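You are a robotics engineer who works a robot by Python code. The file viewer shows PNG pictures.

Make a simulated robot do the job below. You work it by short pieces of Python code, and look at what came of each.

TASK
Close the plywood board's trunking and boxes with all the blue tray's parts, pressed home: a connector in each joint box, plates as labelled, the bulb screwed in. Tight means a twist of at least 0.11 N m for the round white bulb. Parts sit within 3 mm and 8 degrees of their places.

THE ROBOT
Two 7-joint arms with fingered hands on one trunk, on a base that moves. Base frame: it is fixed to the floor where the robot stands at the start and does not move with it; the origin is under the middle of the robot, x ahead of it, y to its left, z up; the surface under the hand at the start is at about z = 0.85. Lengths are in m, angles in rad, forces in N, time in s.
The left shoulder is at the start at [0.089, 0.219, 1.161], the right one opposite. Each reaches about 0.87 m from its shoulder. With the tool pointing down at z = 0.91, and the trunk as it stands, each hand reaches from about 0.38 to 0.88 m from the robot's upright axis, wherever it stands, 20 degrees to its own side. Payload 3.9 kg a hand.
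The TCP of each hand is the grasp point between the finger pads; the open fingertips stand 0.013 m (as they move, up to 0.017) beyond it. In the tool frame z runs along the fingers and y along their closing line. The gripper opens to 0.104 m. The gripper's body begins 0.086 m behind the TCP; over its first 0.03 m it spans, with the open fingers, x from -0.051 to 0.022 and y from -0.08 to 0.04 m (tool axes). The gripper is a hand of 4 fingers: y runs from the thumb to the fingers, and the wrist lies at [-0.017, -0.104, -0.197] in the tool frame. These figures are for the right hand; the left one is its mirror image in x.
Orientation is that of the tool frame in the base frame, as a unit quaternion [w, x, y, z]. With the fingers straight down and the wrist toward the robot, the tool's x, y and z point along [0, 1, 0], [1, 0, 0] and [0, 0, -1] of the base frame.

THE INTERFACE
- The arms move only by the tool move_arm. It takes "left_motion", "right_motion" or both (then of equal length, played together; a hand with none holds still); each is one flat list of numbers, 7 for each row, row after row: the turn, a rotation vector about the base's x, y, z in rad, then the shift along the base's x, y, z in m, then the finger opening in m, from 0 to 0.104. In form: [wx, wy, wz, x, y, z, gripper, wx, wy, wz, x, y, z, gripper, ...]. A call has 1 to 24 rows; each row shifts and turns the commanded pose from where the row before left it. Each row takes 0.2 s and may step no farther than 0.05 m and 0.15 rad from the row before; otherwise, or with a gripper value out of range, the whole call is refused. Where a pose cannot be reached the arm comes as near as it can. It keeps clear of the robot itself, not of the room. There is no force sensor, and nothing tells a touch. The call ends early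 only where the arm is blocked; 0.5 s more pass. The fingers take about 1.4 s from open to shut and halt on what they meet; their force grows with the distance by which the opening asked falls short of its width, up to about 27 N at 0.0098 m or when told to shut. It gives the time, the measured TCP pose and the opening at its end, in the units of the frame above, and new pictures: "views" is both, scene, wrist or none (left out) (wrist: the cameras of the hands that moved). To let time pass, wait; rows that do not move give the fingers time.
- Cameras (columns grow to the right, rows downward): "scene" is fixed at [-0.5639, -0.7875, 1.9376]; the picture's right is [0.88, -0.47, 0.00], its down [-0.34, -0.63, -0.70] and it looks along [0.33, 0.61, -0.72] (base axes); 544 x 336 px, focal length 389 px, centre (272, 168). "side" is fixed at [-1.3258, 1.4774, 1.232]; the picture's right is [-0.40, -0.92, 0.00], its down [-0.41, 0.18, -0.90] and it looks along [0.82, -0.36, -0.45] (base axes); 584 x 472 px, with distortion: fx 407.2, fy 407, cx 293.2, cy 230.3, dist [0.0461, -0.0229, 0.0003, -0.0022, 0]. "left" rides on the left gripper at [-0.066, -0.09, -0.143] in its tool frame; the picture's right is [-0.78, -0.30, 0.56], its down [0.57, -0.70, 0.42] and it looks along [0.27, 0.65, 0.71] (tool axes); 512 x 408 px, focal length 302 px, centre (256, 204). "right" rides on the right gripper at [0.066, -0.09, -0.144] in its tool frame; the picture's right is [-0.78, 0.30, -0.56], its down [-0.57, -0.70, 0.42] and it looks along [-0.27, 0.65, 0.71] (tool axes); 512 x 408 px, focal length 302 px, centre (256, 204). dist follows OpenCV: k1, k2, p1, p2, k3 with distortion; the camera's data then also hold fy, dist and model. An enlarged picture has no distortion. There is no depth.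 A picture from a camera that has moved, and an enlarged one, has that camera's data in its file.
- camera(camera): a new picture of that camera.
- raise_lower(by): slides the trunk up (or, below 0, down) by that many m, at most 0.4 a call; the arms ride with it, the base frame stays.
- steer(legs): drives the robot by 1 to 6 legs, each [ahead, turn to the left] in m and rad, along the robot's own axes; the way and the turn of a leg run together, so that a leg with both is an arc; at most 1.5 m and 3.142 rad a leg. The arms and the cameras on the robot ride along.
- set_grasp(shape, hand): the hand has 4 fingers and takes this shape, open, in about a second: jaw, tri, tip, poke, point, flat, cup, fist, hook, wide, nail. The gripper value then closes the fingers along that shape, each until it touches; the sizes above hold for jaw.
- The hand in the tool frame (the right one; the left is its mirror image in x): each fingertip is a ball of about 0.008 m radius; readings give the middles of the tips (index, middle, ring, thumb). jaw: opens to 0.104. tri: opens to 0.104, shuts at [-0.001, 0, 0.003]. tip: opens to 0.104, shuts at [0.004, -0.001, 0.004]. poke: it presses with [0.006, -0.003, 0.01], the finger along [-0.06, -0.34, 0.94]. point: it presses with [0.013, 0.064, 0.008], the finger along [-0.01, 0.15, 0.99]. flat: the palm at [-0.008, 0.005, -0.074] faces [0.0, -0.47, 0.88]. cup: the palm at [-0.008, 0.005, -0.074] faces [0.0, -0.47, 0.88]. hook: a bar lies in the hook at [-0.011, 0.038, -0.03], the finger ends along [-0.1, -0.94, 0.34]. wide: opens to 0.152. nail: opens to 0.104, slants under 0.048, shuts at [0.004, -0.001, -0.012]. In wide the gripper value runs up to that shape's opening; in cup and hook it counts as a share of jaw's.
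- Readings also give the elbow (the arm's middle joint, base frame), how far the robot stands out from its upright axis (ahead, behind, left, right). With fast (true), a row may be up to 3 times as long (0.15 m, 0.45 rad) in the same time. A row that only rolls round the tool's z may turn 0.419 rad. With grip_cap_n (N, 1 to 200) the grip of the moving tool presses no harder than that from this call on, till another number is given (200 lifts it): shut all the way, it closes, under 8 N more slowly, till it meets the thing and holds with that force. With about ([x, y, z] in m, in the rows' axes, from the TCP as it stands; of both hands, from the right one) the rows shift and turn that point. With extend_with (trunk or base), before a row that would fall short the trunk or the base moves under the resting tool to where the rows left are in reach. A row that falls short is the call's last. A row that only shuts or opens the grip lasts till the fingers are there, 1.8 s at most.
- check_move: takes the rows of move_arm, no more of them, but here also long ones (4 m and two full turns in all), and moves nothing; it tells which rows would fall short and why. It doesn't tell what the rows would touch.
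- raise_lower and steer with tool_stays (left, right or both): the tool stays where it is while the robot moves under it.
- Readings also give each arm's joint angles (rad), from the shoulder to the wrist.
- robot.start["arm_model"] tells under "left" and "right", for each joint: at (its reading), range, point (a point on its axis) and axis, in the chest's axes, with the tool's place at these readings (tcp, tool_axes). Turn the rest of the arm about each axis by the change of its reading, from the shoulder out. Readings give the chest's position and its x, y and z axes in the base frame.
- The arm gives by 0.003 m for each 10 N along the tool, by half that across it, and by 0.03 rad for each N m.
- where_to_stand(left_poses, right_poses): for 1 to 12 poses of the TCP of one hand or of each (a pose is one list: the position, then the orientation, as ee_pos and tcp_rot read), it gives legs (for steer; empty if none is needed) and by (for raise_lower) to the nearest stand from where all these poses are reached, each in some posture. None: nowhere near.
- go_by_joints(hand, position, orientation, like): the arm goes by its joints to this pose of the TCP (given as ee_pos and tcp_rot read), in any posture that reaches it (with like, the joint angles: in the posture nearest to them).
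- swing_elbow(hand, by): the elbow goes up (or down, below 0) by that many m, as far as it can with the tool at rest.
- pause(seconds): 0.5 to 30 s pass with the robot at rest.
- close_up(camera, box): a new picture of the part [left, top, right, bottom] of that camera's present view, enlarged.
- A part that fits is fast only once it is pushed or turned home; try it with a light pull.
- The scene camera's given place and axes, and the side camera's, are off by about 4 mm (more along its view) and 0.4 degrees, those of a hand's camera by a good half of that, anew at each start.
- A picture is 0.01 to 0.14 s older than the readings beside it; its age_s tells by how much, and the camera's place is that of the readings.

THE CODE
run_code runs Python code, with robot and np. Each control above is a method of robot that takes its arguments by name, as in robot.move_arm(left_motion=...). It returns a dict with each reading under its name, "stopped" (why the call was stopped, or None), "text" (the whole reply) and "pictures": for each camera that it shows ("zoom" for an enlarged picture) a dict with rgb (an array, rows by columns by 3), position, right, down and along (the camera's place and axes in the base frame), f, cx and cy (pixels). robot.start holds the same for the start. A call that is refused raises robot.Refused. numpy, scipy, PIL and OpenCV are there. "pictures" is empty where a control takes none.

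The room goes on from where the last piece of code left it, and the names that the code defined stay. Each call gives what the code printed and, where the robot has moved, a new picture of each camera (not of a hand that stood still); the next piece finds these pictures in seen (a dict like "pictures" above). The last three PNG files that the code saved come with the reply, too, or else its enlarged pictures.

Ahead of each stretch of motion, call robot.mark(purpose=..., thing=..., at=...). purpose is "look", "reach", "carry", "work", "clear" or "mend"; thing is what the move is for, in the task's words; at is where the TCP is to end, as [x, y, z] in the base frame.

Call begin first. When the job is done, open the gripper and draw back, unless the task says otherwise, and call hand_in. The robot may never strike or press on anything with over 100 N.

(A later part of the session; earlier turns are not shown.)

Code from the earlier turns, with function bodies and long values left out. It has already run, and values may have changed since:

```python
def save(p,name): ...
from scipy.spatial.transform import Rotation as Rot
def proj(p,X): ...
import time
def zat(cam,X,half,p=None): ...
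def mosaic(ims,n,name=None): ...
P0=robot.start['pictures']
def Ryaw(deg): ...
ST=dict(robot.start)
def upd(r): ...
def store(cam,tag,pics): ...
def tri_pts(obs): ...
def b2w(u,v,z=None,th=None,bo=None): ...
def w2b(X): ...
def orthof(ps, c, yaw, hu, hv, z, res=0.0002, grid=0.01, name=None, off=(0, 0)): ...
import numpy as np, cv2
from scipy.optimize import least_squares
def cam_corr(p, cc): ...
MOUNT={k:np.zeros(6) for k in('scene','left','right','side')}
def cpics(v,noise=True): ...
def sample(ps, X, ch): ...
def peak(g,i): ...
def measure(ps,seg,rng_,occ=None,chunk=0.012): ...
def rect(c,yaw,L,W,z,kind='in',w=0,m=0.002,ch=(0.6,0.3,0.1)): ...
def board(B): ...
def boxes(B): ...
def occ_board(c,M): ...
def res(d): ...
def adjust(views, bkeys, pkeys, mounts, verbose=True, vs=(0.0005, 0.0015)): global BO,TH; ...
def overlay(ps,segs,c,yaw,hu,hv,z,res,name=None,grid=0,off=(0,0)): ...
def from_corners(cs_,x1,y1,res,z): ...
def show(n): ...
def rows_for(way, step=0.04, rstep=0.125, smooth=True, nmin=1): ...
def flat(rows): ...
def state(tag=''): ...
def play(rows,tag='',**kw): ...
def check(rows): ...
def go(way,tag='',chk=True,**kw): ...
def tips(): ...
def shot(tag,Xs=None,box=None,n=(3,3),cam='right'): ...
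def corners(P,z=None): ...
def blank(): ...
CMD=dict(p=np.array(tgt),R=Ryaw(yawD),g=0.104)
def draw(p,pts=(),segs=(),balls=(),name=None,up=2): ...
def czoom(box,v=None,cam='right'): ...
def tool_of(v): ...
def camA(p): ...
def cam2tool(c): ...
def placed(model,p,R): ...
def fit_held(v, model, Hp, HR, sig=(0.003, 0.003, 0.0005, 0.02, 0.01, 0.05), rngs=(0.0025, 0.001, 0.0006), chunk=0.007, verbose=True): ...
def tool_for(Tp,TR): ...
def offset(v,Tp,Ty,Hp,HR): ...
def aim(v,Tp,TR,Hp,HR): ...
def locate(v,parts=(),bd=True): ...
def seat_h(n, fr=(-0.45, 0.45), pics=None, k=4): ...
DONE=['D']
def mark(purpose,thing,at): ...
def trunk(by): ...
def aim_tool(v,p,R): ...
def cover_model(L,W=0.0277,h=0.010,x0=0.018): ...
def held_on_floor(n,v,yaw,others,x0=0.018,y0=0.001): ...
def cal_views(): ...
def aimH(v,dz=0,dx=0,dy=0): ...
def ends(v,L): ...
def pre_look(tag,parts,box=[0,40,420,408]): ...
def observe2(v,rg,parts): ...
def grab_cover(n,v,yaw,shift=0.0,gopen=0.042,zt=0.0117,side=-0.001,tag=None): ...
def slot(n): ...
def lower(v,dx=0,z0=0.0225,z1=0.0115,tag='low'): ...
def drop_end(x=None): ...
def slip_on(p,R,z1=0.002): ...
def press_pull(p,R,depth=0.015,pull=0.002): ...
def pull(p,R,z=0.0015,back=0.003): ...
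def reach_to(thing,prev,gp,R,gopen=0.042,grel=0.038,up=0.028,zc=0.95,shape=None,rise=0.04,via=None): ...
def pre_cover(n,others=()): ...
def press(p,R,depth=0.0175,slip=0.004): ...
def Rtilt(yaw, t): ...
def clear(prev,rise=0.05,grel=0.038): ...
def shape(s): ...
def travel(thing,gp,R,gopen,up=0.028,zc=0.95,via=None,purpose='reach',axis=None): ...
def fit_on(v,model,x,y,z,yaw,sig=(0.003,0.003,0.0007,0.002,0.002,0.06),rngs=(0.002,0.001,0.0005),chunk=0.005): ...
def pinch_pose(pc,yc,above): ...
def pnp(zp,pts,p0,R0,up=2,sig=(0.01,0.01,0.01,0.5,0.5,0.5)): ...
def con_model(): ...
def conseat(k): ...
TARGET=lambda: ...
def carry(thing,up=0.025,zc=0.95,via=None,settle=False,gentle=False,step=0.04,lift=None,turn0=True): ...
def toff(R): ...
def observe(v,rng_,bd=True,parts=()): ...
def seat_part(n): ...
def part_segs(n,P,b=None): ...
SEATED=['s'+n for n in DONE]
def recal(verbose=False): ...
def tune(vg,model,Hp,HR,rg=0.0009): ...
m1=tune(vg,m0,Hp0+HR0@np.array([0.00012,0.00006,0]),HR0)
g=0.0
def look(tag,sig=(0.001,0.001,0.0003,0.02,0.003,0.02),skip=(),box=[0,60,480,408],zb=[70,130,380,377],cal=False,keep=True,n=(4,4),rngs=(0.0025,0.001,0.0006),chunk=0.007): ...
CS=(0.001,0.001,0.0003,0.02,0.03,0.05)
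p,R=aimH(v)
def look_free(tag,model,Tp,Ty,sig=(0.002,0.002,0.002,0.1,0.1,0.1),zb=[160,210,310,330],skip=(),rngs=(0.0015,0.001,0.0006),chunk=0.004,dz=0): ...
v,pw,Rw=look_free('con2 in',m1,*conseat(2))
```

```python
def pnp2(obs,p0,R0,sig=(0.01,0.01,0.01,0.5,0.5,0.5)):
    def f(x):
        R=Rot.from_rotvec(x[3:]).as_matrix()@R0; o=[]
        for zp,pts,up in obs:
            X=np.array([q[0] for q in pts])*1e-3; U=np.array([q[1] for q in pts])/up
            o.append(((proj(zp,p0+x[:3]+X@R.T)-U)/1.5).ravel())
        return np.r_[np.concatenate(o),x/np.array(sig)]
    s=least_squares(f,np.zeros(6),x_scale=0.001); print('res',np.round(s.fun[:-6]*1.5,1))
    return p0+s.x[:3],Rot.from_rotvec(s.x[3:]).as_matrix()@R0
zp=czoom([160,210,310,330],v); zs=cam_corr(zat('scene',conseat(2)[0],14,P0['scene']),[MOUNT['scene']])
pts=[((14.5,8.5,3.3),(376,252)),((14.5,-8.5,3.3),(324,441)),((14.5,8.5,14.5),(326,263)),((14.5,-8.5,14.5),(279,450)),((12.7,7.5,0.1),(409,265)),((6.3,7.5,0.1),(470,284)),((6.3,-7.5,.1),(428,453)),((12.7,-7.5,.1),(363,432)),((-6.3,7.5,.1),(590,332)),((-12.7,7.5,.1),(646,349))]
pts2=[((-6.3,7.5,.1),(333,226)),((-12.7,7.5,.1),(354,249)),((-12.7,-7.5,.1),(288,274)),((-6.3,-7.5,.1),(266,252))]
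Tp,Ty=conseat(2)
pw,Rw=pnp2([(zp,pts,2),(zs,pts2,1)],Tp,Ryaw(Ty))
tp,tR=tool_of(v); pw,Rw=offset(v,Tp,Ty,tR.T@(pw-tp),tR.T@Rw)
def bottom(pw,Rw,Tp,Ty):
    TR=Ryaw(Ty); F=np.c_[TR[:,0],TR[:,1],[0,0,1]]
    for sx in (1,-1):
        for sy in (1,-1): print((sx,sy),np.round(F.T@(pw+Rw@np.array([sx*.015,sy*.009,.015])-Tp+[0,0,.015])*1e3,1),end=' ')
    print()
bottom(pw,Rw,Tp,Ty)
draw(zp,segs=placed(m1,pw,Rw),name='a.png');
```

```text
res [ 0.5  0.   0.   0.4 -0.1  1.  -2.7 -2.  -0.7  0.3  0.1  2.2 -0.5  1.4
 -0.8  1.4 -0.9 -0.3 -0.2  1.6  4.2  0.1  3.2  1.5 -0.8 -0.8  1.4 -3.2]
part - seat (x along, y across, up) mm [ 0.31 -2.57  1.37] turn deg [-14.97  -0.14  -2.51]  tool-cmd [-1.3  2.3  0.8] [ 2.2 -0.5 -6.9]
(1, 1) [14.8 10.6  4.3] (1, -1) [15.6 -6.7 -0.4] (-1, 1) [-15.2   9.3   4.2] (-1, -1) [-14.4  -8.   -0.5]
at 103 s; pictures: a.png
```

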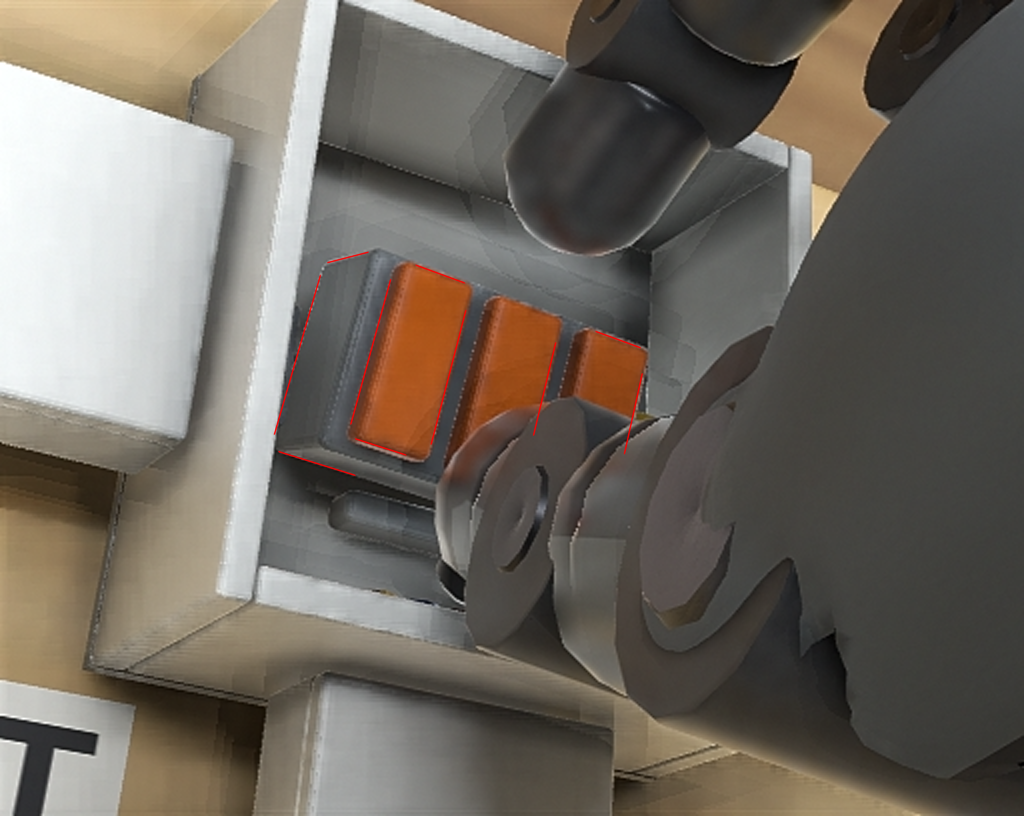

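```python
def tip_pose(v,X,Rcmd=None,pin=np.array([0.0037,0.0,0.003])):
    # commanded pose that puts the shut pinch's middle at X, turn unchanged
    tp,tR=tool_of(v); return CMD['p']+(X-(tp+tR@pin))
TR=Ryaw(Ty); ey=TR[:,1]; R=CMD['R']
c0=tip_pose(v,Tp)+[0,0,0.0004]
mark('mend','connector',c0+[0,0,0.008])
play([(c0+[0,0,0.014]+ey*0.0005,R,0.020),(c0+[0,0,0.014]+ey*0.0005,R,0.0)],'shut',grip_cap_n=200); print(ST['right_fingertips'])
play([(c0+[0,0,z]+ey*y,R,0.0) for y,z in ((0.0005,0.0115),(0.0003,0.0095),(-0.0008,0.009),(-0.002,0.0085),(-0.002,0.0075))],'nudge')
v,pw,Rw=look_free('con2 in',m1,Tp,Ty); print(ST['right_fingertips'])
mosaic([zat('scene',conseat(2)[0],14,P0['scene']),zat('side',conseat(2)[0],12,P0['side'])],2,'b.png');
```

```text
shut t=103.4 tcp [ 552.8 -485.5  898.1] err mm [-1.7  2.1  0.9] mrad [ 2. -0. -6.] gap 6.3 cz 1.276 q [-0.79  0.26  1.01  1.84  0.53 -0.98  0.43] 
[[0.0084, 0.0111, 0.0056], [-0.0115, -0.0033, -0.0452], [-0.0298, -0.0074, -0.0549], [0.0001, -0.0121, 0.0034]]
nudge t=105.0 tcp [ 550.2 -484.8  894.1] err mm [-1.9  2.2  3.4] mrad [ 3. -2. -6.] gap 0.0 cz 1.275 q [-0.79  0.24  1.    1.83  0.52 -0.97  0.43] 
located with 21 edges, view noise [-0.  -0.4 -0.3 -0.1 -0.1  2.1]
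held: pos [ 3.51  1.58 14.18] rot deg [  2.47   0.68 -17.16] n [0 0 0 0 0 0 0 0 4 1] med 0.01 sd [ 0.8  1.   1.7 90.5 93.6 39.6]
part - seat (x along, y across, up) mm [ 0.21 -0.02 -0.1 ] turn deg [0.01 0.26 0.01]  tool-cmd [-1.   3.2  3.9] [ 2.1 -3.1 -5.7]
[[0.0051, -0.0098, -0.0025], [-0.011, 0.0004, -0.053], [-0.0302, -0.006, -0.0629], [-0.0049, 0.0054, -0.0023]]
at 105 s; pictures: scene, right, side, a.png, b.png
```

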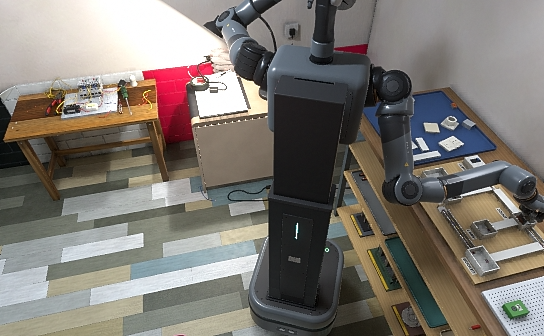

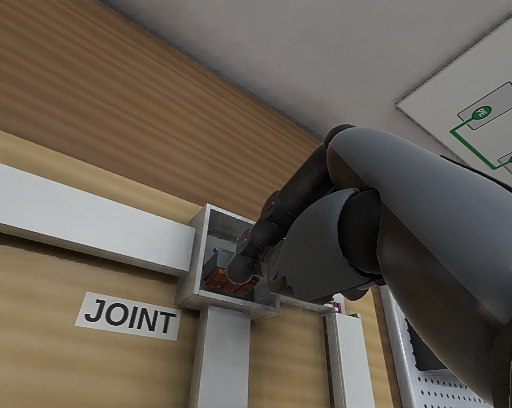

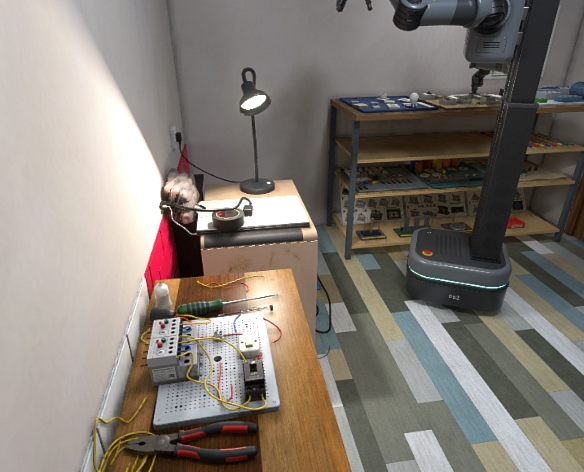

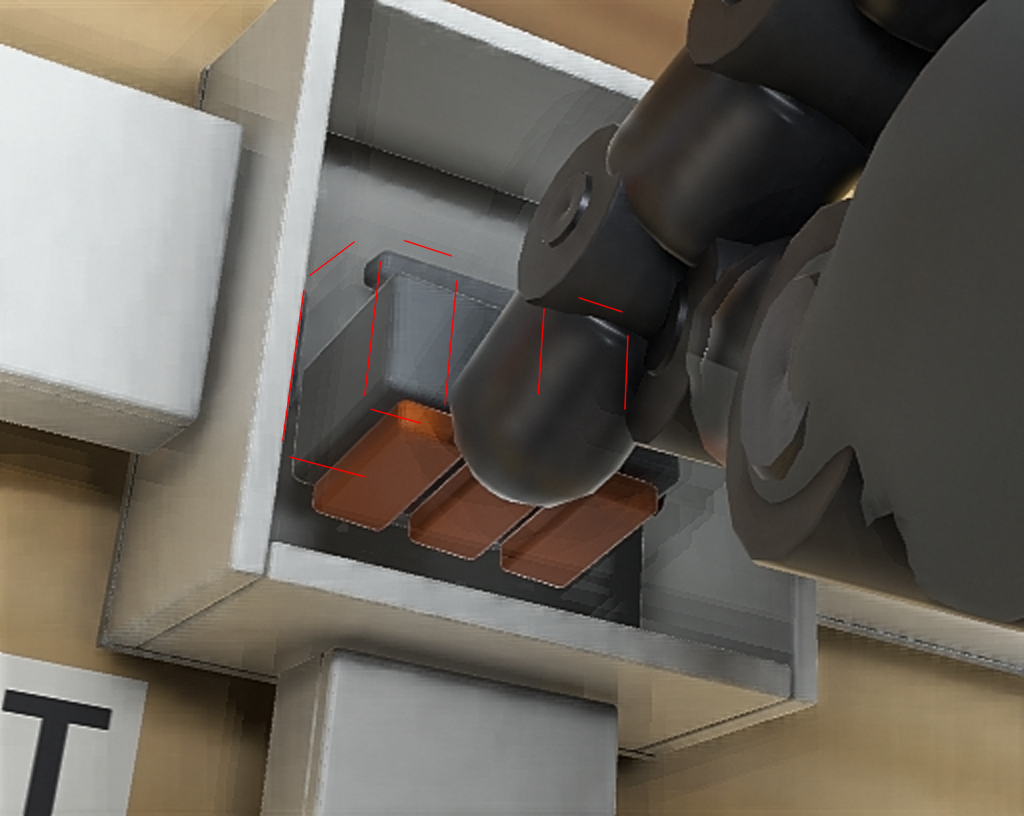

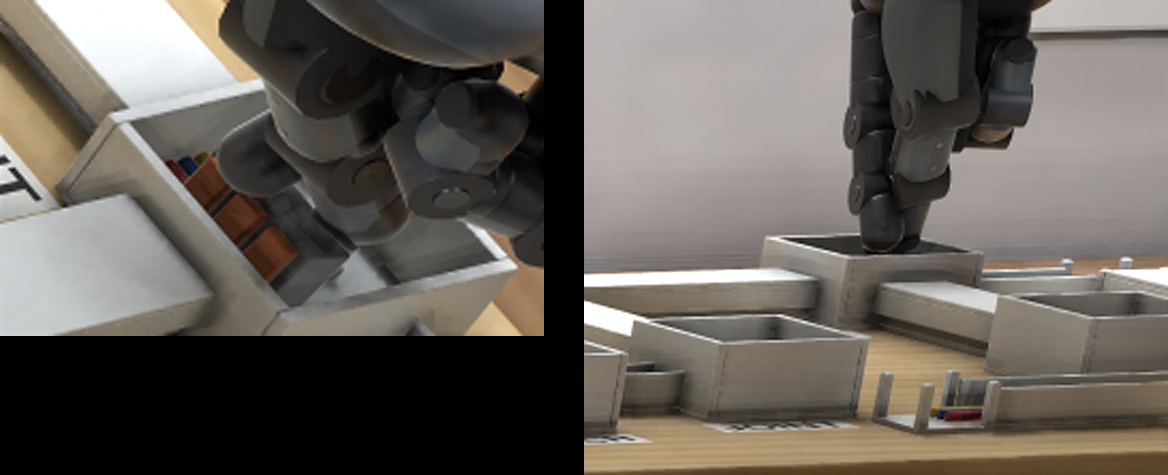

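```python
zp=czoom([160,210,310,330],v)
pts=[((14.5,8.5,3.3),(386,388)),((14.5,8.5,14.5),(398,275)),((14.5,-8.5,3.3),(295,474)),((14.5,-8.5,14.5),(303,375)),((12.7,7.5,.1),(402,417)),((12.7,-7.5,.1),(317,509)),((6.3,-7.5,.1),(380,527)),((3.2,-7.5,.1),(412,538)),((-3.2,-7.5,.1),(472,557)),((-6.3,-7.5,.1),(504,569)),((-12.7,-7.5,.1),(565,586)),((-12.7,7.5,.1),(655,503))]
R0=Rot.from_rotvec(TR[:,0]*np.radians(-60)).as_matrix()@TR
pw,Rw=pnp2([(zp,pts,2)],Tp-ey*0.012,R0)
tp,tR=tool_of(v); offset(v,Tp,Ty,tR.T@(pw-tp),tR.T@Rw); bottom(pw,Rw,Tp,Ty)
F=np.c_[TR[:,0],TR[:,1],[0,0,1]]
fl=Tp-[0,0,0.015]
for i in (0,3): print('tip',np.round(F.T@(tp+tR@np.array(ST['right_fingertips'][i])-fl)*1e3,1))
for y,z in ((9,3),(-9,3),(7.8,0),(-7.8,0),(0,9)): print((y,z),np.round(F.T@(pw+Rw@np.array([0,y,z])*1e-3-fl)*1e3,1))
def con_wire(pw,Rw):
    S=[]
    for (lx,ly,z0,z1,cx) in [(15,9,3,15,0)]+[(3.5,7.8,0,3,c) for c in(-9.5,0,9.5)]:
        c=[np.array([cx+sx*lx,sy*ly,z])*1e-3 for z in(z0,z1) for sx,sy in((1,1),(1,-1),(-1,-1),(-1,1))]
        for i,j in [(0,1),(1,2),(2,3),(3,0)]+([(4,5),(5,6),(6,7),(7,4),(0,4),(1,5),(2,6),(3,7)] if lx>5 else []): S.append((pw+Rw@c[i],pw+Rw@c[j]))
    return S
draw(zp,segs=con_wire(pw,Rw),name='a.png')
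draw(cam_corr(zat('scene',conseat(2)[0],14,P0['scene']),[MOUNT['scene']]),segs=con_wire(pw,Rw),name='b.png');
```

```text
res [ 1.6 -4.7 -1.5 -0.9  0.4  2.   1.1 -0.8 -0.7  3.  -0.2  0.3  0.7  1.1
 -0.   0.3  1.   0.2 -0.3 -1.3 -1.1 -0.8 -1.   1.5]
part - seat (x along, y across, up) mm [  0.64 -14.21  -1.6 ] turn deg [-76.94  -3.09  -1.95]  tool-cmd [-1.   3.2  3.9] [ 2.1 -3.1 -5.7]
(1, 1) [14.8  3.2 18.5] (1, -1) [14.7 -0.8  1. ] (-1, 1) [-15.2   1.6  19.1] (-1, -1) [-15.3  -2.5   1.6] 
tip [  5.3 -11.1  31.1]
tip [-8.7  0.5 31.5]
(9, 3) [ 0.5 -9.3 21.5]
(-9, 3) [  0.4 -13.3   4. ]
(7.8, 0) [  0.7 -12.5  21. ]
(-7.8, 0) [  0.6 -16.    5.8]
(0, 9) [ 0.1 -5.5 11.4]
at 105 s; pictures: a.png, b.png
```

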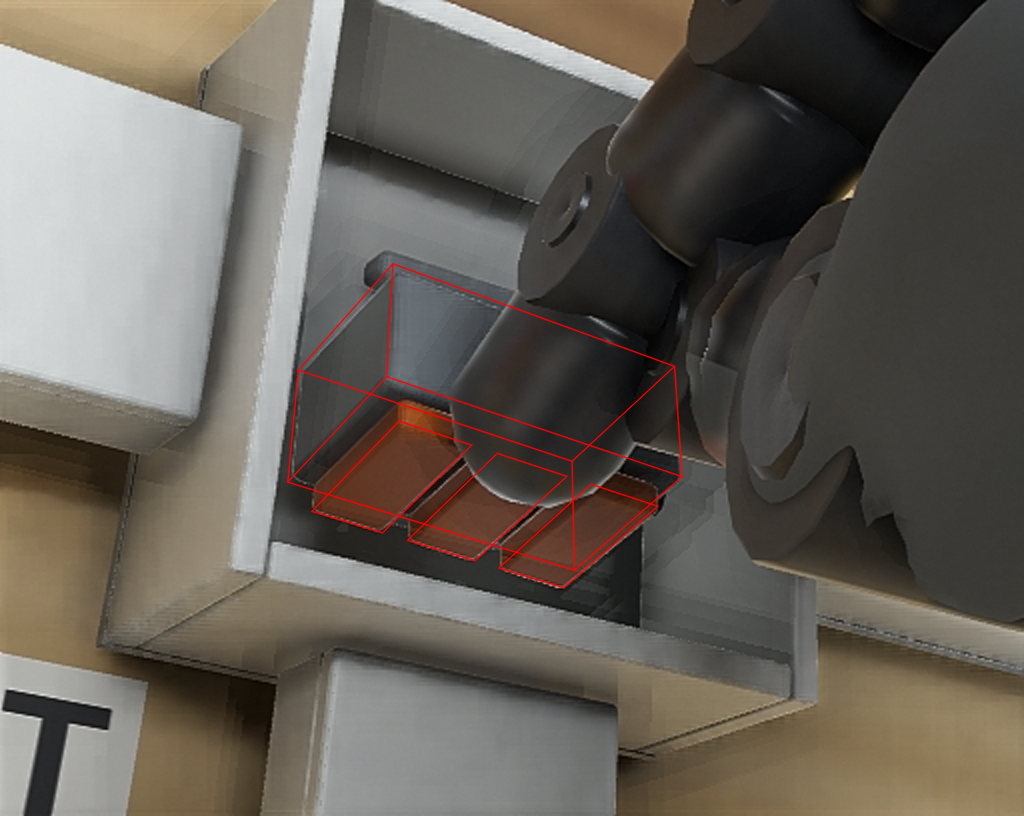

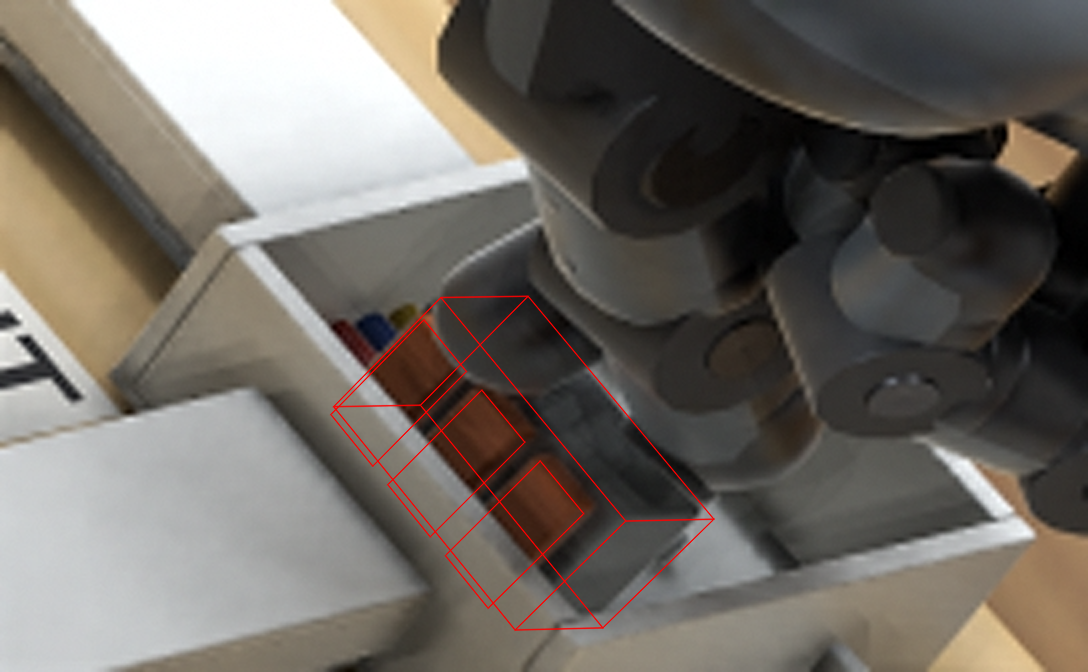

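```python
mark('mend','connector',CMD['p']+[0,0,0.035])
a0=CMD['p'].copy()
play([(a0+[0,0,z],R,gg) for z,gg in ((0.005,0.0),(0.013,0.0),(0.022,0.02),(0.032,0.04),(0.036,0.04))],'lift'); print(ST['right_fingertips'])
shape('poke')
v=shot('con2 side',box=[0,60,480,408],n=(4,4)); v['skip']=['t'+k for k in DONE]; locate(v,parts=SEATED)
zp=czoom([150,230,300,350],v); draw(zp,segs=con_wire(pw,Rw),name='a.png')
zs=cam_corr(zat('scene',conseat(2)[0],14,P0['scene']),[MOUNT['scene']]); draw(zs,name='b.png')
save(zat('side',CMD['p'],18,P0['side']),'c.png')
```

```text
lift t=106.5 tcp [ 550.8 -485.3  929.3] err mm [-1.3  1.7  2.6] mrad [ 0.  3. -8.] gap 35.7 cz 1.276 q [-0.83  0.26  1.04  1.9   0.57 -1.04  0.44] 
[[0.0094, 0.0276, 0.0037], [-0.0114, -0.0029, -0.0459], [-0.0304, -0.0067, -0.0542], [-0.0002, -0.0276, 0.0034]]
poke [[0.0068, 0.0055, 0.0047], [-0.011, -0.003, -0.0422], [-0.03, -0.0075, -0.0471], [0.013, 0.0, -0.035]] 0.0
located with 22 edges, view noise [ 0.7 -0.6  0.3  0.1  0.2  2.3]
at 108 s; pictures: scene, right, side, a.png, b.png, c.png
```

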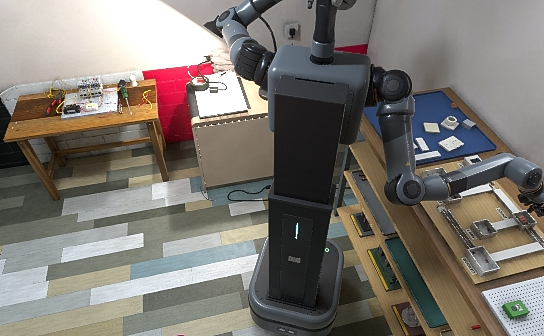

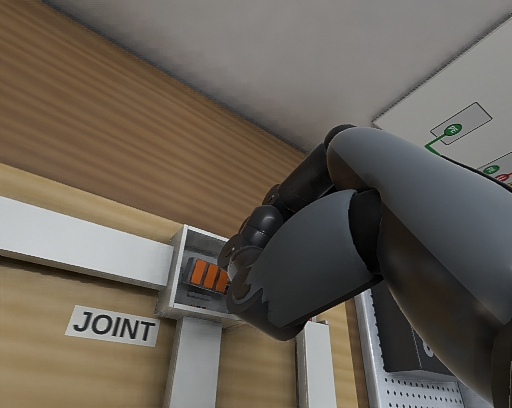

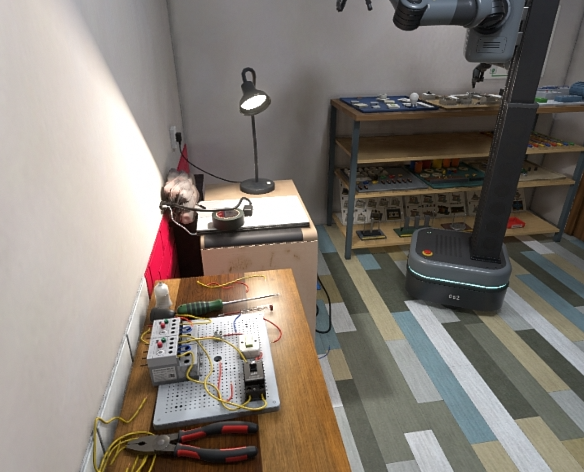

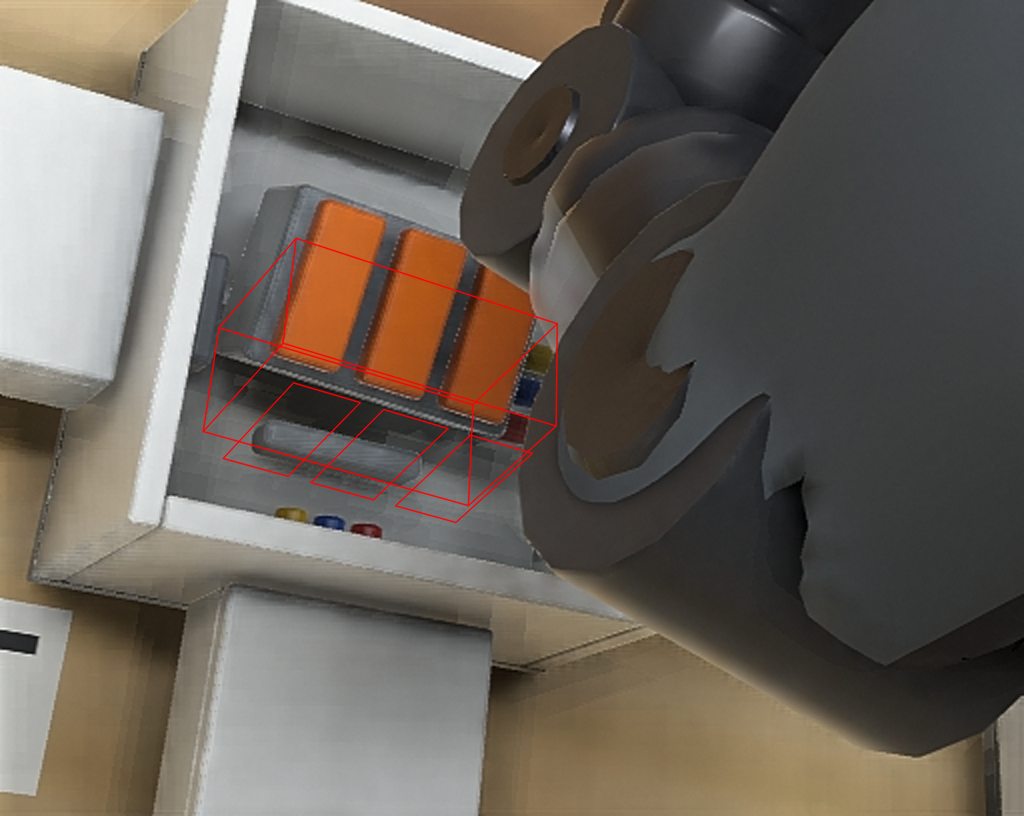

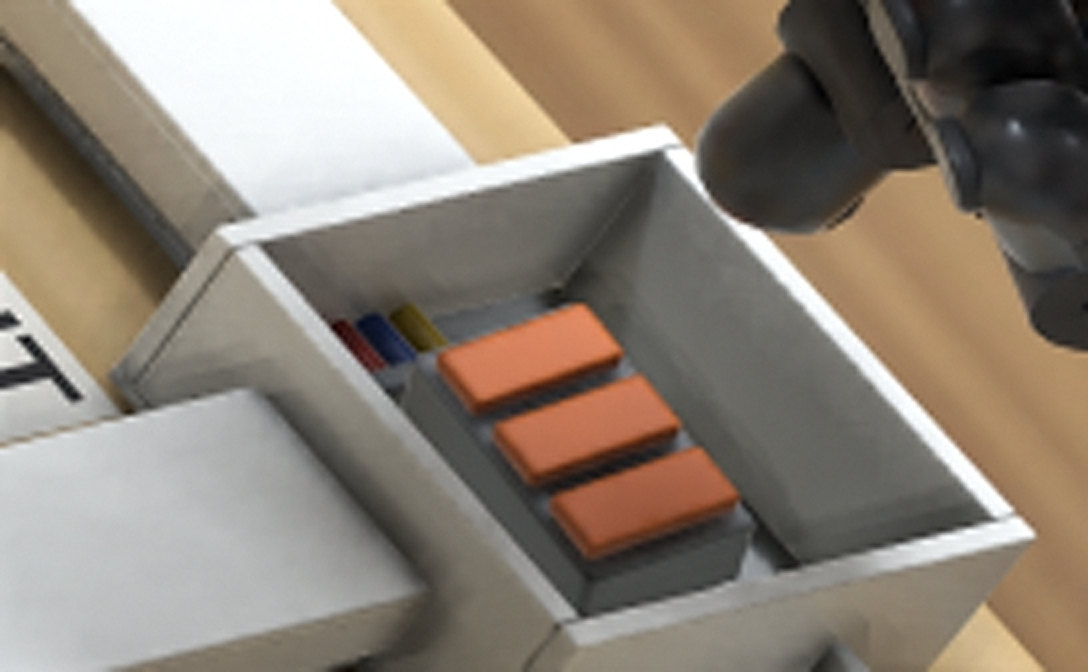

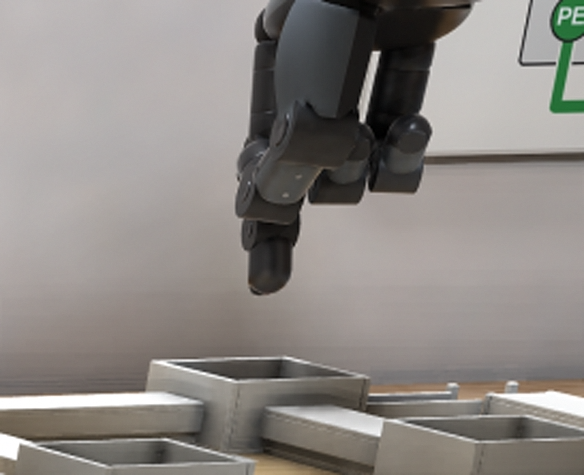

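```python
pts=[((14.5,8.5,3.3),(304,187)),((14.5,-8.5,3.3),(255,358)),((14.5,8.5,14.5),(270,191)),((14.5,-8.5,14.5),(221,352)),((12.7,7.5,0.1),(327,201)),((6.3,7.5,0.1),(384,218)),((6.3,-7.5,.1),(340,364)),((12.7,-7.5,.1),(284,346)),((3.2,7.5,.1),(408,231)),((-3.2,-7.5,.1),(422,391)),((-12.7,-7.5,.1),(505,418)),((-14.5,-8.5,3.3),(505,435))]
pts2=[((12.7,7.5,.1),(582,305)),((12.7,-7.5,.1),(440,355)),((6.3,7.5,.1),(620,348)),((6.3,-7.5,.1),(477,402)),((-6.3,7.5,.1),(700,449)),((-12.7,7.5,.1),(738,492)),((-12.7,-7.5,.1),(593,548)),((-6.3,-7.5,.1),(553,502)),((-14.5,-8.5,3.3),(587,574)),((-14.5,8.5,3.3),(750,521))]
pw,Rw=pnp2([(zp,pts,2),(zs,pts2,2)],Tp,TR)
tp,tR=tool_of(v); offset(v,Tp,Ty,tR.T@(pw-tp),tR.T@Rw); bottom(pw,Rw,Tp,Ty)
draw(zs,segs=con_wire(pw,Rw),balls=[(tp+tR@np.array(ST['right_fingertips'][0]),0.008)],name='a.png')
def sim2d(y0,z0,th0,paths,mu,muf,T=2.0,hr=3.7):
    # mm, N, s; body frame: origin at the middle of the bottom face; paths: (N,K,2) ball aims
    N=len(mu);dt=1e-4;m=0.05e-3;I=m*45;g=1200.;cm=np.array([0,6.5]);k=25.;c=0.012
    V=np.array([[-9,0],[9,0],[9,12],[-9,12.]]);th=np.full(N,th0)
    def rot(t,P): cs,sn=np.cos(t),np.sin(t); return np.stack([cs*P[...,0]-sn*P[...,1],sn*P[...,0]+cs*P[...,1]],-1)
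    X=np.array([y0,z0])+rot(th,np.tile(cm,(N,1)));Vv=np.zeros((N,2));w=np.zeros(N);b=paths[:,0].copy();bv=np.zeros((N,2));mb=0.3e-3
    S={};n=int(T/dt);K=paths.shape[1];mx=np.zeros(N);kb=np.array([4.,3.])
    def box(P,lo,hi):
        d=np.maximum(lo-P,P-hi);ins=(d<0).all(-1);q=np.clip(P,lo,hi);o=P-q;L=np.linalg.norm(o,axis=-1)+1e-9
        ax=d.argmax(-1);sg=np.sign(P-(lo+hi)/2)*np.eye(2)[ax]
        return np.where(ins,d.max(-1),L),np.where(ins[:,None],sg,o/L[:,None])
    for i in range(n):
        F=np.zeros((N,2));F[:,1]=-m*g;M=np.zeros(N);Fb=np.zeros((N,2))
        def con(key,P,nn,pen,mu_,vo=0):
            r=P-X;vel=Vv+w[:,None]*np.stack([-r[:,1],r[:,0]],-1)-vo;t=np.stack([nn[:,1],-nn[:,0]],-1)
            fn=np.where(pen>0,np.maximum(0,k*pen-c*(vel*nn).sum(1)),0);vt=(vel*t).sum(1)
            s=np.clip(S.get(key,0)-k*vt*dt,-mu_*fn,mu_*fn);S[key]=s;ft=np.clip(s-c*vt,-mu_*fn,mu_*fn)
            f=fn[:,None]*nn+ft[:,None]*t;F[:]+=f;M[:]+=r[:,0]*f[:,1]-r[:,1]*f[:,0];return f
        loc=lambda P:rot(-th,P-X)+cm
        for j in (0,1):
            P=X+rot(th,np.tile(V[j]-cm,(N,1)));con((j,'f'),P,np.tile([0,1.],(N,1)),-P[:,1],mu)
            lo,hi=(np.array([-12.5,-9]),np.array([-9.7,hr])) if j==0 else (np.array([9.7,-9]),np.array([12.5,hr]))
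            d,nn=box(P,lo,hi);con((j,'r'),P,nn,-d,mu)
        for j,P in enumerate(([9.7,hr],[-9.7,hr])):
            P=np.tile(P,(N,1));d,nn=box(loc(P),np.array([-9,0.]),np.array([9,12.]));con((j,'c'),P,-rot(th,nn),-d,mu)
        for j,(lo,hi) in enumerate((([-9,0],[9,12]),([-7.8,11],[7.8,15]))):
            d,nn=box(loc(b),np.array(lo,float),np.array(hi,float));nn=rot(th,nn);Fb-=con((j,'b'),b-nn*d[:,None],-nn,8-d,muf,bv)
        u=i/n*(K-1);j=int(u);aim_=paths[:,j]+(paths[:,j+1]-paths[:,j])*(u-j);fs=kb*(aim_-b);mx=np.maximum(mx,np.linalg.norm(fs,axis=1))
        bv+=dt*(Fb+fs-0.05*bv)/mb;b+=dt*bv;Vv+=dt*F/m;w+=dt*M/I;X+=dt*Vv;th+=dt*w
    return X+rot(th,np.tile(-cm,(N,1))),np.degrees(th),mx
```

```text
res [ 0.2  0.7 -3.1 -2.  -0.3  0.4 -3.  -0.9  0.6  0.8  0.4  2.1 -1.   2.3
 -2.4  2.2  1.9  0.3  0.2  2.  -0.6  1.2 -0.9 -1.2  0.3  0.3  0.9 -0.8
  0.7  2.5  1.6 -0.6 -0.7 -1.   0.1  1.7  1.2 -2.2  1.7 -3.4  2.6  1.3
  2.   0.5]
part - seat (x along, y across, up) mm [-0.12 -0.23  1.72] turn deg [-18.14  -1.33  -3.41]  tool-cmd [-1.5  2.9  0.9] [ 1.2 -0.6 -6.3]
(1, 1) [13.9 13.9  5.1] (1, -1) [14.9 -3.2 -0.5] (-1, 1) [-16.1  12.    5.5] (-1, -1) [-15.1  -5.   -0.1]
at 108 s; pictures: a.png
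```

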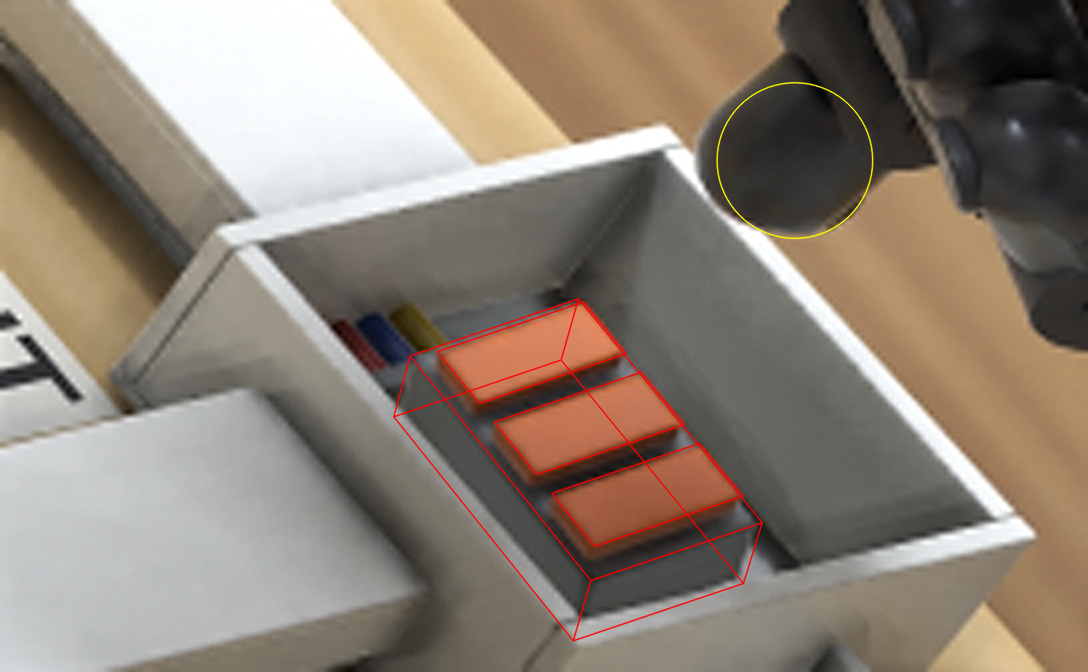

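```python
th0=np.arctan2(4.3,13.8); e=np.array([np.cos(th0),np.sin(th0)]); nrm=np.array([-e[1],e[0]])
o=np.array([-4.1,0])+9*e; E=o+7.8*e+15*nrm; print('far top edge',E)
cands=[]
for ang in (0,20,35):          # where the ball stands on the edge, degrees behind the vertical
    b0=E+8*np.array([np.sin(np.radians(ang)),np.cos(np.radians(ang))])
    for pre,dy,dz in ((1.5,0,-5),(1.5,-2,-4),(1.5,-3.5,-2.5),(1.5,-5,-2),(3,-3,-2),(3,-5,-1.5),(3,-7,-2)):
        cands.append((ang,pre,dy,dz,np.array([b0+[0,0.5],b0+[0,-pre],b0+[dy/2,-pre+dz/2],b0+[dy,-pre+dz],b0+[dy,-pre+dz],b0+[dy,4]])))
mus=[0.25,0.4,0.6,0.8,1.0]
paths=np.array([c[4] for c in cands for m_ in mus]); mu=np.array(mus*len(cands))
t=time.time(); Xe,the,mx=sim2d(o[0],o[1],th0,paths,mu,np.maximum(mu,0.9),T=1.5,hr=4.3); print(time.time()-t)
for i,c in enumerate(cands): print(c[:4],' '.join('(%.1f,%.1f,%.0f|%.0fN)'%(Xe[i*5+j,0],Xe[i*5+j,1],the[i*5+j],mx[i*5+j]) for j in range(5)))
```

```text
far top edge [ 7.47708875 19.31867014]
50.3437819480896
(0, 1.5, 0, -5) (3.9,2.6,17|16N) (4.5,2.7,17|16N) (4.5,2.7,17|16N) (4.5,2.7,17|16N) (4.5,2.7,17|16N)
(0, 1.5, -2, -4) (1.7,2.2,14|13N) (1.7,2.2,14|14N) (4.5,2.8,17|15N) (4.5,2.8,17|15N) (4.5,2.8,17|15N)
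(0, 1.5, -3.5, -2.5) (-0.7,-0.0,-0|7N) (0.1,-0.0,-0|9N) (4.3,3.3,21|13N) (4.3,3.3,21|13N) (4.3,3.3,21|13N)
(0, 1.5, -5, -2) (-0.6,-0.0,-0|5N) (0.5,-0.0,0|6N) (3.8,4.2,28|13N) (3.8,4.2,28|13N) (3.8,4.2,28|13N)
(0, 3, -3, -2) (0.6,-0.0,-0|11N) (0.5,-0.0,0|12N) (4.3,3.2,21|15N) (4.3,3.2,21|15N) (4.3,3.2,21|15N)
(0, 3, -5, -1.5) (-0.7,-0.0,-0|8N) (-0.7,-0.0,-0|9N) (3.8,4.4,29|16N) (3.8,4.4,29|16N) (3.8,4.4,29|16N)
(0, 3, -7, -2) (-0.6,-0.0,0|8N) (-0.7,-0.0,-0|9N) (3.2,5.3,36|18N) (3.2,5.3,36|18N) (3.2,5.3,36|18N)
(20, 1.5, 0, -5) (3.9,2.6,17|16N) (4.5,2.7,17|16N) (4.5,2.7,17|16N) (4.5,2.7,17|16N) (4.5,2.7,17|16N)
(20, 1.5, -2, -4) (1.7,2.2,14|13N) (1.6,2.2,14|14N) (4.5,2.8,17|15N) (4.5,2.8,17|15N) (4.5,2.7,17|15N)
(20, 1.5, -3.5, -2.5) (-0.2,0.0,0|7N) (-0.1,0.0,0|9N) (4.3,3.3,22|13N) (4.3,3.3,22|13N) (4.3,3.3,22|13N)
(20, 1.5, -5, -2) (-0.2,0.4,2|8N) (0.4,0.2,1|9N) (3.8,4.2,28|13N) (3.8,4.2,28|13N) (3.8,4.2,28|13N)
(20, 3, -3, -2) (-0.3,-0.0,-0|11N) (-0.3,-0.0,-0|12N) (4.3,3.2,21|15N) (4.3,3.2,21|15N) (4.3,3.2,21|15N)
(20, 3, -5, -1.5) (-0.5,0.1,0|10N) (0.2,0.3,2|11N) (3.8,4.4,29|16N) (3.8,4.4,29|16N) (3.8,4.4,29|16N)
(20, 3, -7, -2) (0.4,3.2,21|15N) (0.8,3.6,23|15N) (3.2,5.3,36|18N) (3.2,5.3,36|18N) (3.2,5.3,36|18N)
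(35, 1.5, 0, -5) (4.0,2.6,17|16N) (4.5,2.7,17|16N) (4.5,2.7,17|16N) (4.5,2.7,17|16N) (4.5,2.7,17|16N)
(35, 1.5, -2, -4) (1.7,2.2,14|13N) (1.6,2.2,14|14N) (4.5,2.8,17|15N) (4.5,2.7,17|15N) (4.5,2.7,17|15N)
(35, 1.5, -3.5, -2.5) (-0.2,0.0,0|7N) (-0.1,0.0,0|9N) (4.3,3.3,22|13N) (4.3,3.3,22|13N) (4.3,3.3,22|13N)
(35, 1.5, -5, -2) (-0.3,0.4,2|9N) (0.4,0.2,1|9N) (3.8,4.2,28|13N) (3.8,4.2,28|13N) (3.8,4.2,28|13N)
(35, 3, -3, -2) (-0.3,0.0,0|11N) (-0.2,0.0,0|12N) (4.3,3.2,21|15N) (4.3,3.2,21|15N) (4.3,3.2,21|15N)
(35, 3, -5, -1.5) (-0.6,-0.0,-0|11N) (0.2,0.3,2|11N) (3.8,4.4,29|16N) (3.8,4.4,29|16N) (3.8,4.4,29|16N)
(35, 3, -7, -2) (0.4,3.4,22|15N) (0.8,3.6,23|15N) (3.2,5.3,36|19N) (3.2,5.3,36|19N) (3.2,5.3,36|19N)
at 108 s; pictures: none, as the robot has not moved
```

```python
ex=TR[:,0]; fl=Tp-[0,0,0.015]
def ball_cmd(v,x,y,z,ball):
    tp,tR=tool_of(v); return CMD['p']+(fl+ex*x*1e-3+ey*y*1e-3+[0,0,z*1e-3]-(tp+tR@ball))
def ball_at(v,i=0):
    tp,tR=tool_of(v); return np.c_[ex,ey,[0,0,1]].T@(tp+tR@np.array(ST['right_fingertips'][i])-fl)*1e3
R=CMD['R']
pb=ball_cmd(v,1.5,9,32,np.array([0.0066,0.003,0.004]))
go([(pb,R,0.104)],'poke',step=0.012,chk=False); print(ST['right_fingertips'])
v=shot('con2 poke',box=[0,60,480,408],n=(4,4)); v['skip']=['t'+k for k in DONE]; locate(v,parts=SEATED); print(ball_at(v))
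tp,tR=tool_of(v)
def views(X,name='a.png',balls=(),segs=()):
    zs=cam_corr(zat('scene',X,14,P0['scene']),[MOUNT['scene']]); draw(zs,segs=segs,balls=balls,name=name); return zs
zs=views(Tp,balls=[(tp+tR@np.array(ST['right_fingertips'][0]),0.008)])
```

```text
poke t=109.2 tcp [ 558.4 -489.1  902. ] err mm [-0.9  0.5  1.4] mrad [ 1.  1. -6.] gap 0.0 cz 1.276 q [-0.78  0.27  1.01  1.82  0.54 -0.99  0.43] 
[[0.0068, 0.0012, 0.0031], [-0.011, -0.0044, -0.0464], [-0.03, -0.0071, -0.0546], [0.0076, -0.0026, -0.04]]
located with 20 edges, view noise [ 0.2  1.   0.  -1.1 -0.1  0.8]
[ 2.47114288  7.99728884 32.70473378]
at 109 s; pictures: scene, right, side, a.png
```

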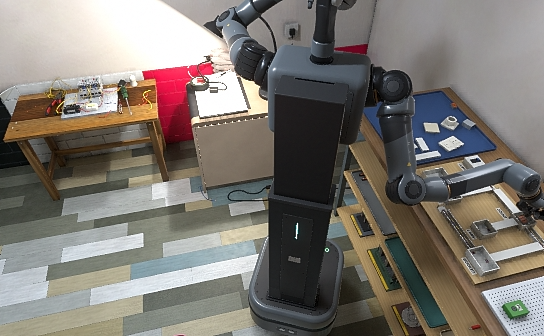

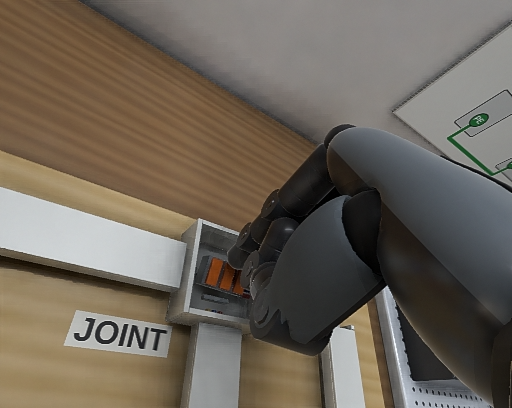

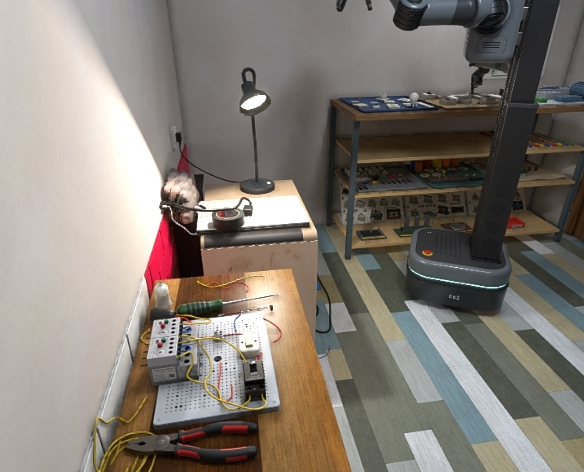

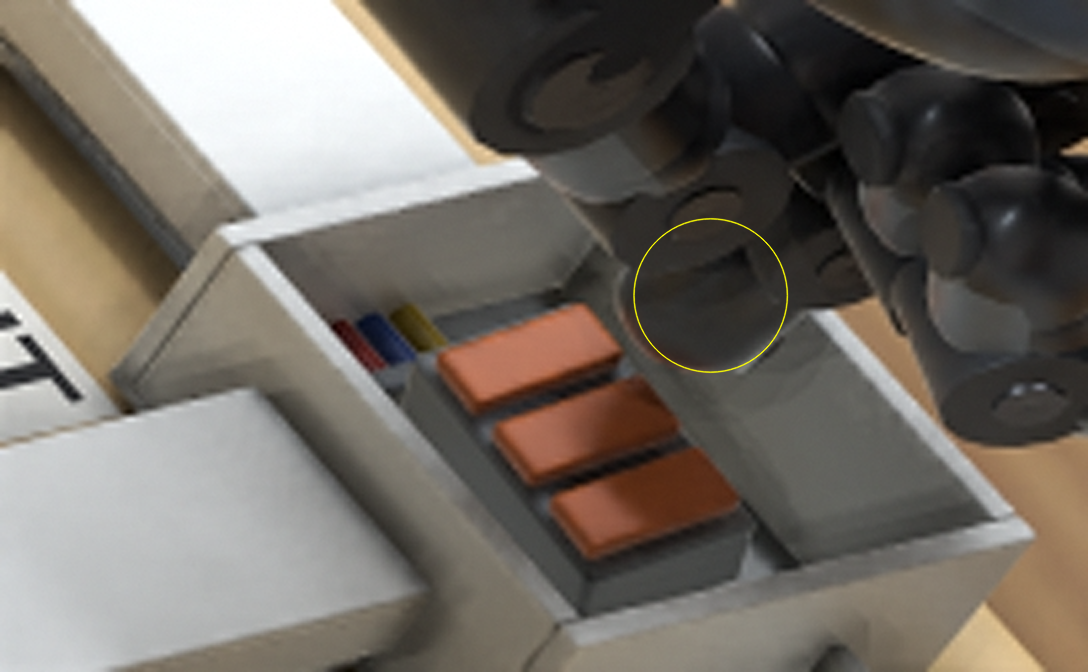

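```python
PB=np.array([0.0068,-0.0003,0.0028])
pth=[(1.2,8.9,28.5),(1.2,8.9,26.3),(1.2,8.6,24.7),(1.0,7.3,23.8),(0.8,6.0,23.0),(0.5,4.8,22.2)]
play([(ball_cmd(v,*q,PB),R,0.104) for q in pth],'nudge'); print(ST['right_fingertips'])
v=shot('con2 nudge',box=[0,60,480,408],n=(4,4)); v['skip']=['t'+k for k in DONE]; locate(v,parts=SEATED); print(ball_at(v))
tp,tR=tool_of(v); print('tool-cmd',(tp-CMD['p'])*1e3)
zs=views(Tp,segs=con_wire(Tp,TR)); zp=czoom([160,220,280,316],v); draw(zp,segs=con_wire(Tp,TR),name='b.png');
```

```text
nudge t=110.9 tcp [ 555.  -489.4  891.1] err mm [-2.   2.2  1.2] mrad [ 3. -2. -6.] gap 0.0 cz 1.276 q [-0.78  0.26  1.    1.8   0.53 -0.96  0.42] 
[[0.0072, -0.0015, 0.0018], [-0.011, -0.0044, -0.0464], [-0.03, -0.0071, -0.0546], [0.0076, -0.0026, -0.04]]
located with 17 edges, view noise [ 0.2 -0.7  0.4  0.2 -0.1  1.7]
[ 1.44966032  3.34412842 23.701469  ]
tool-cmd [-1.15494228  3.23014935  1.3363205 ]
at 111 s; pictures: scene, right, side, a.png, b.png
```

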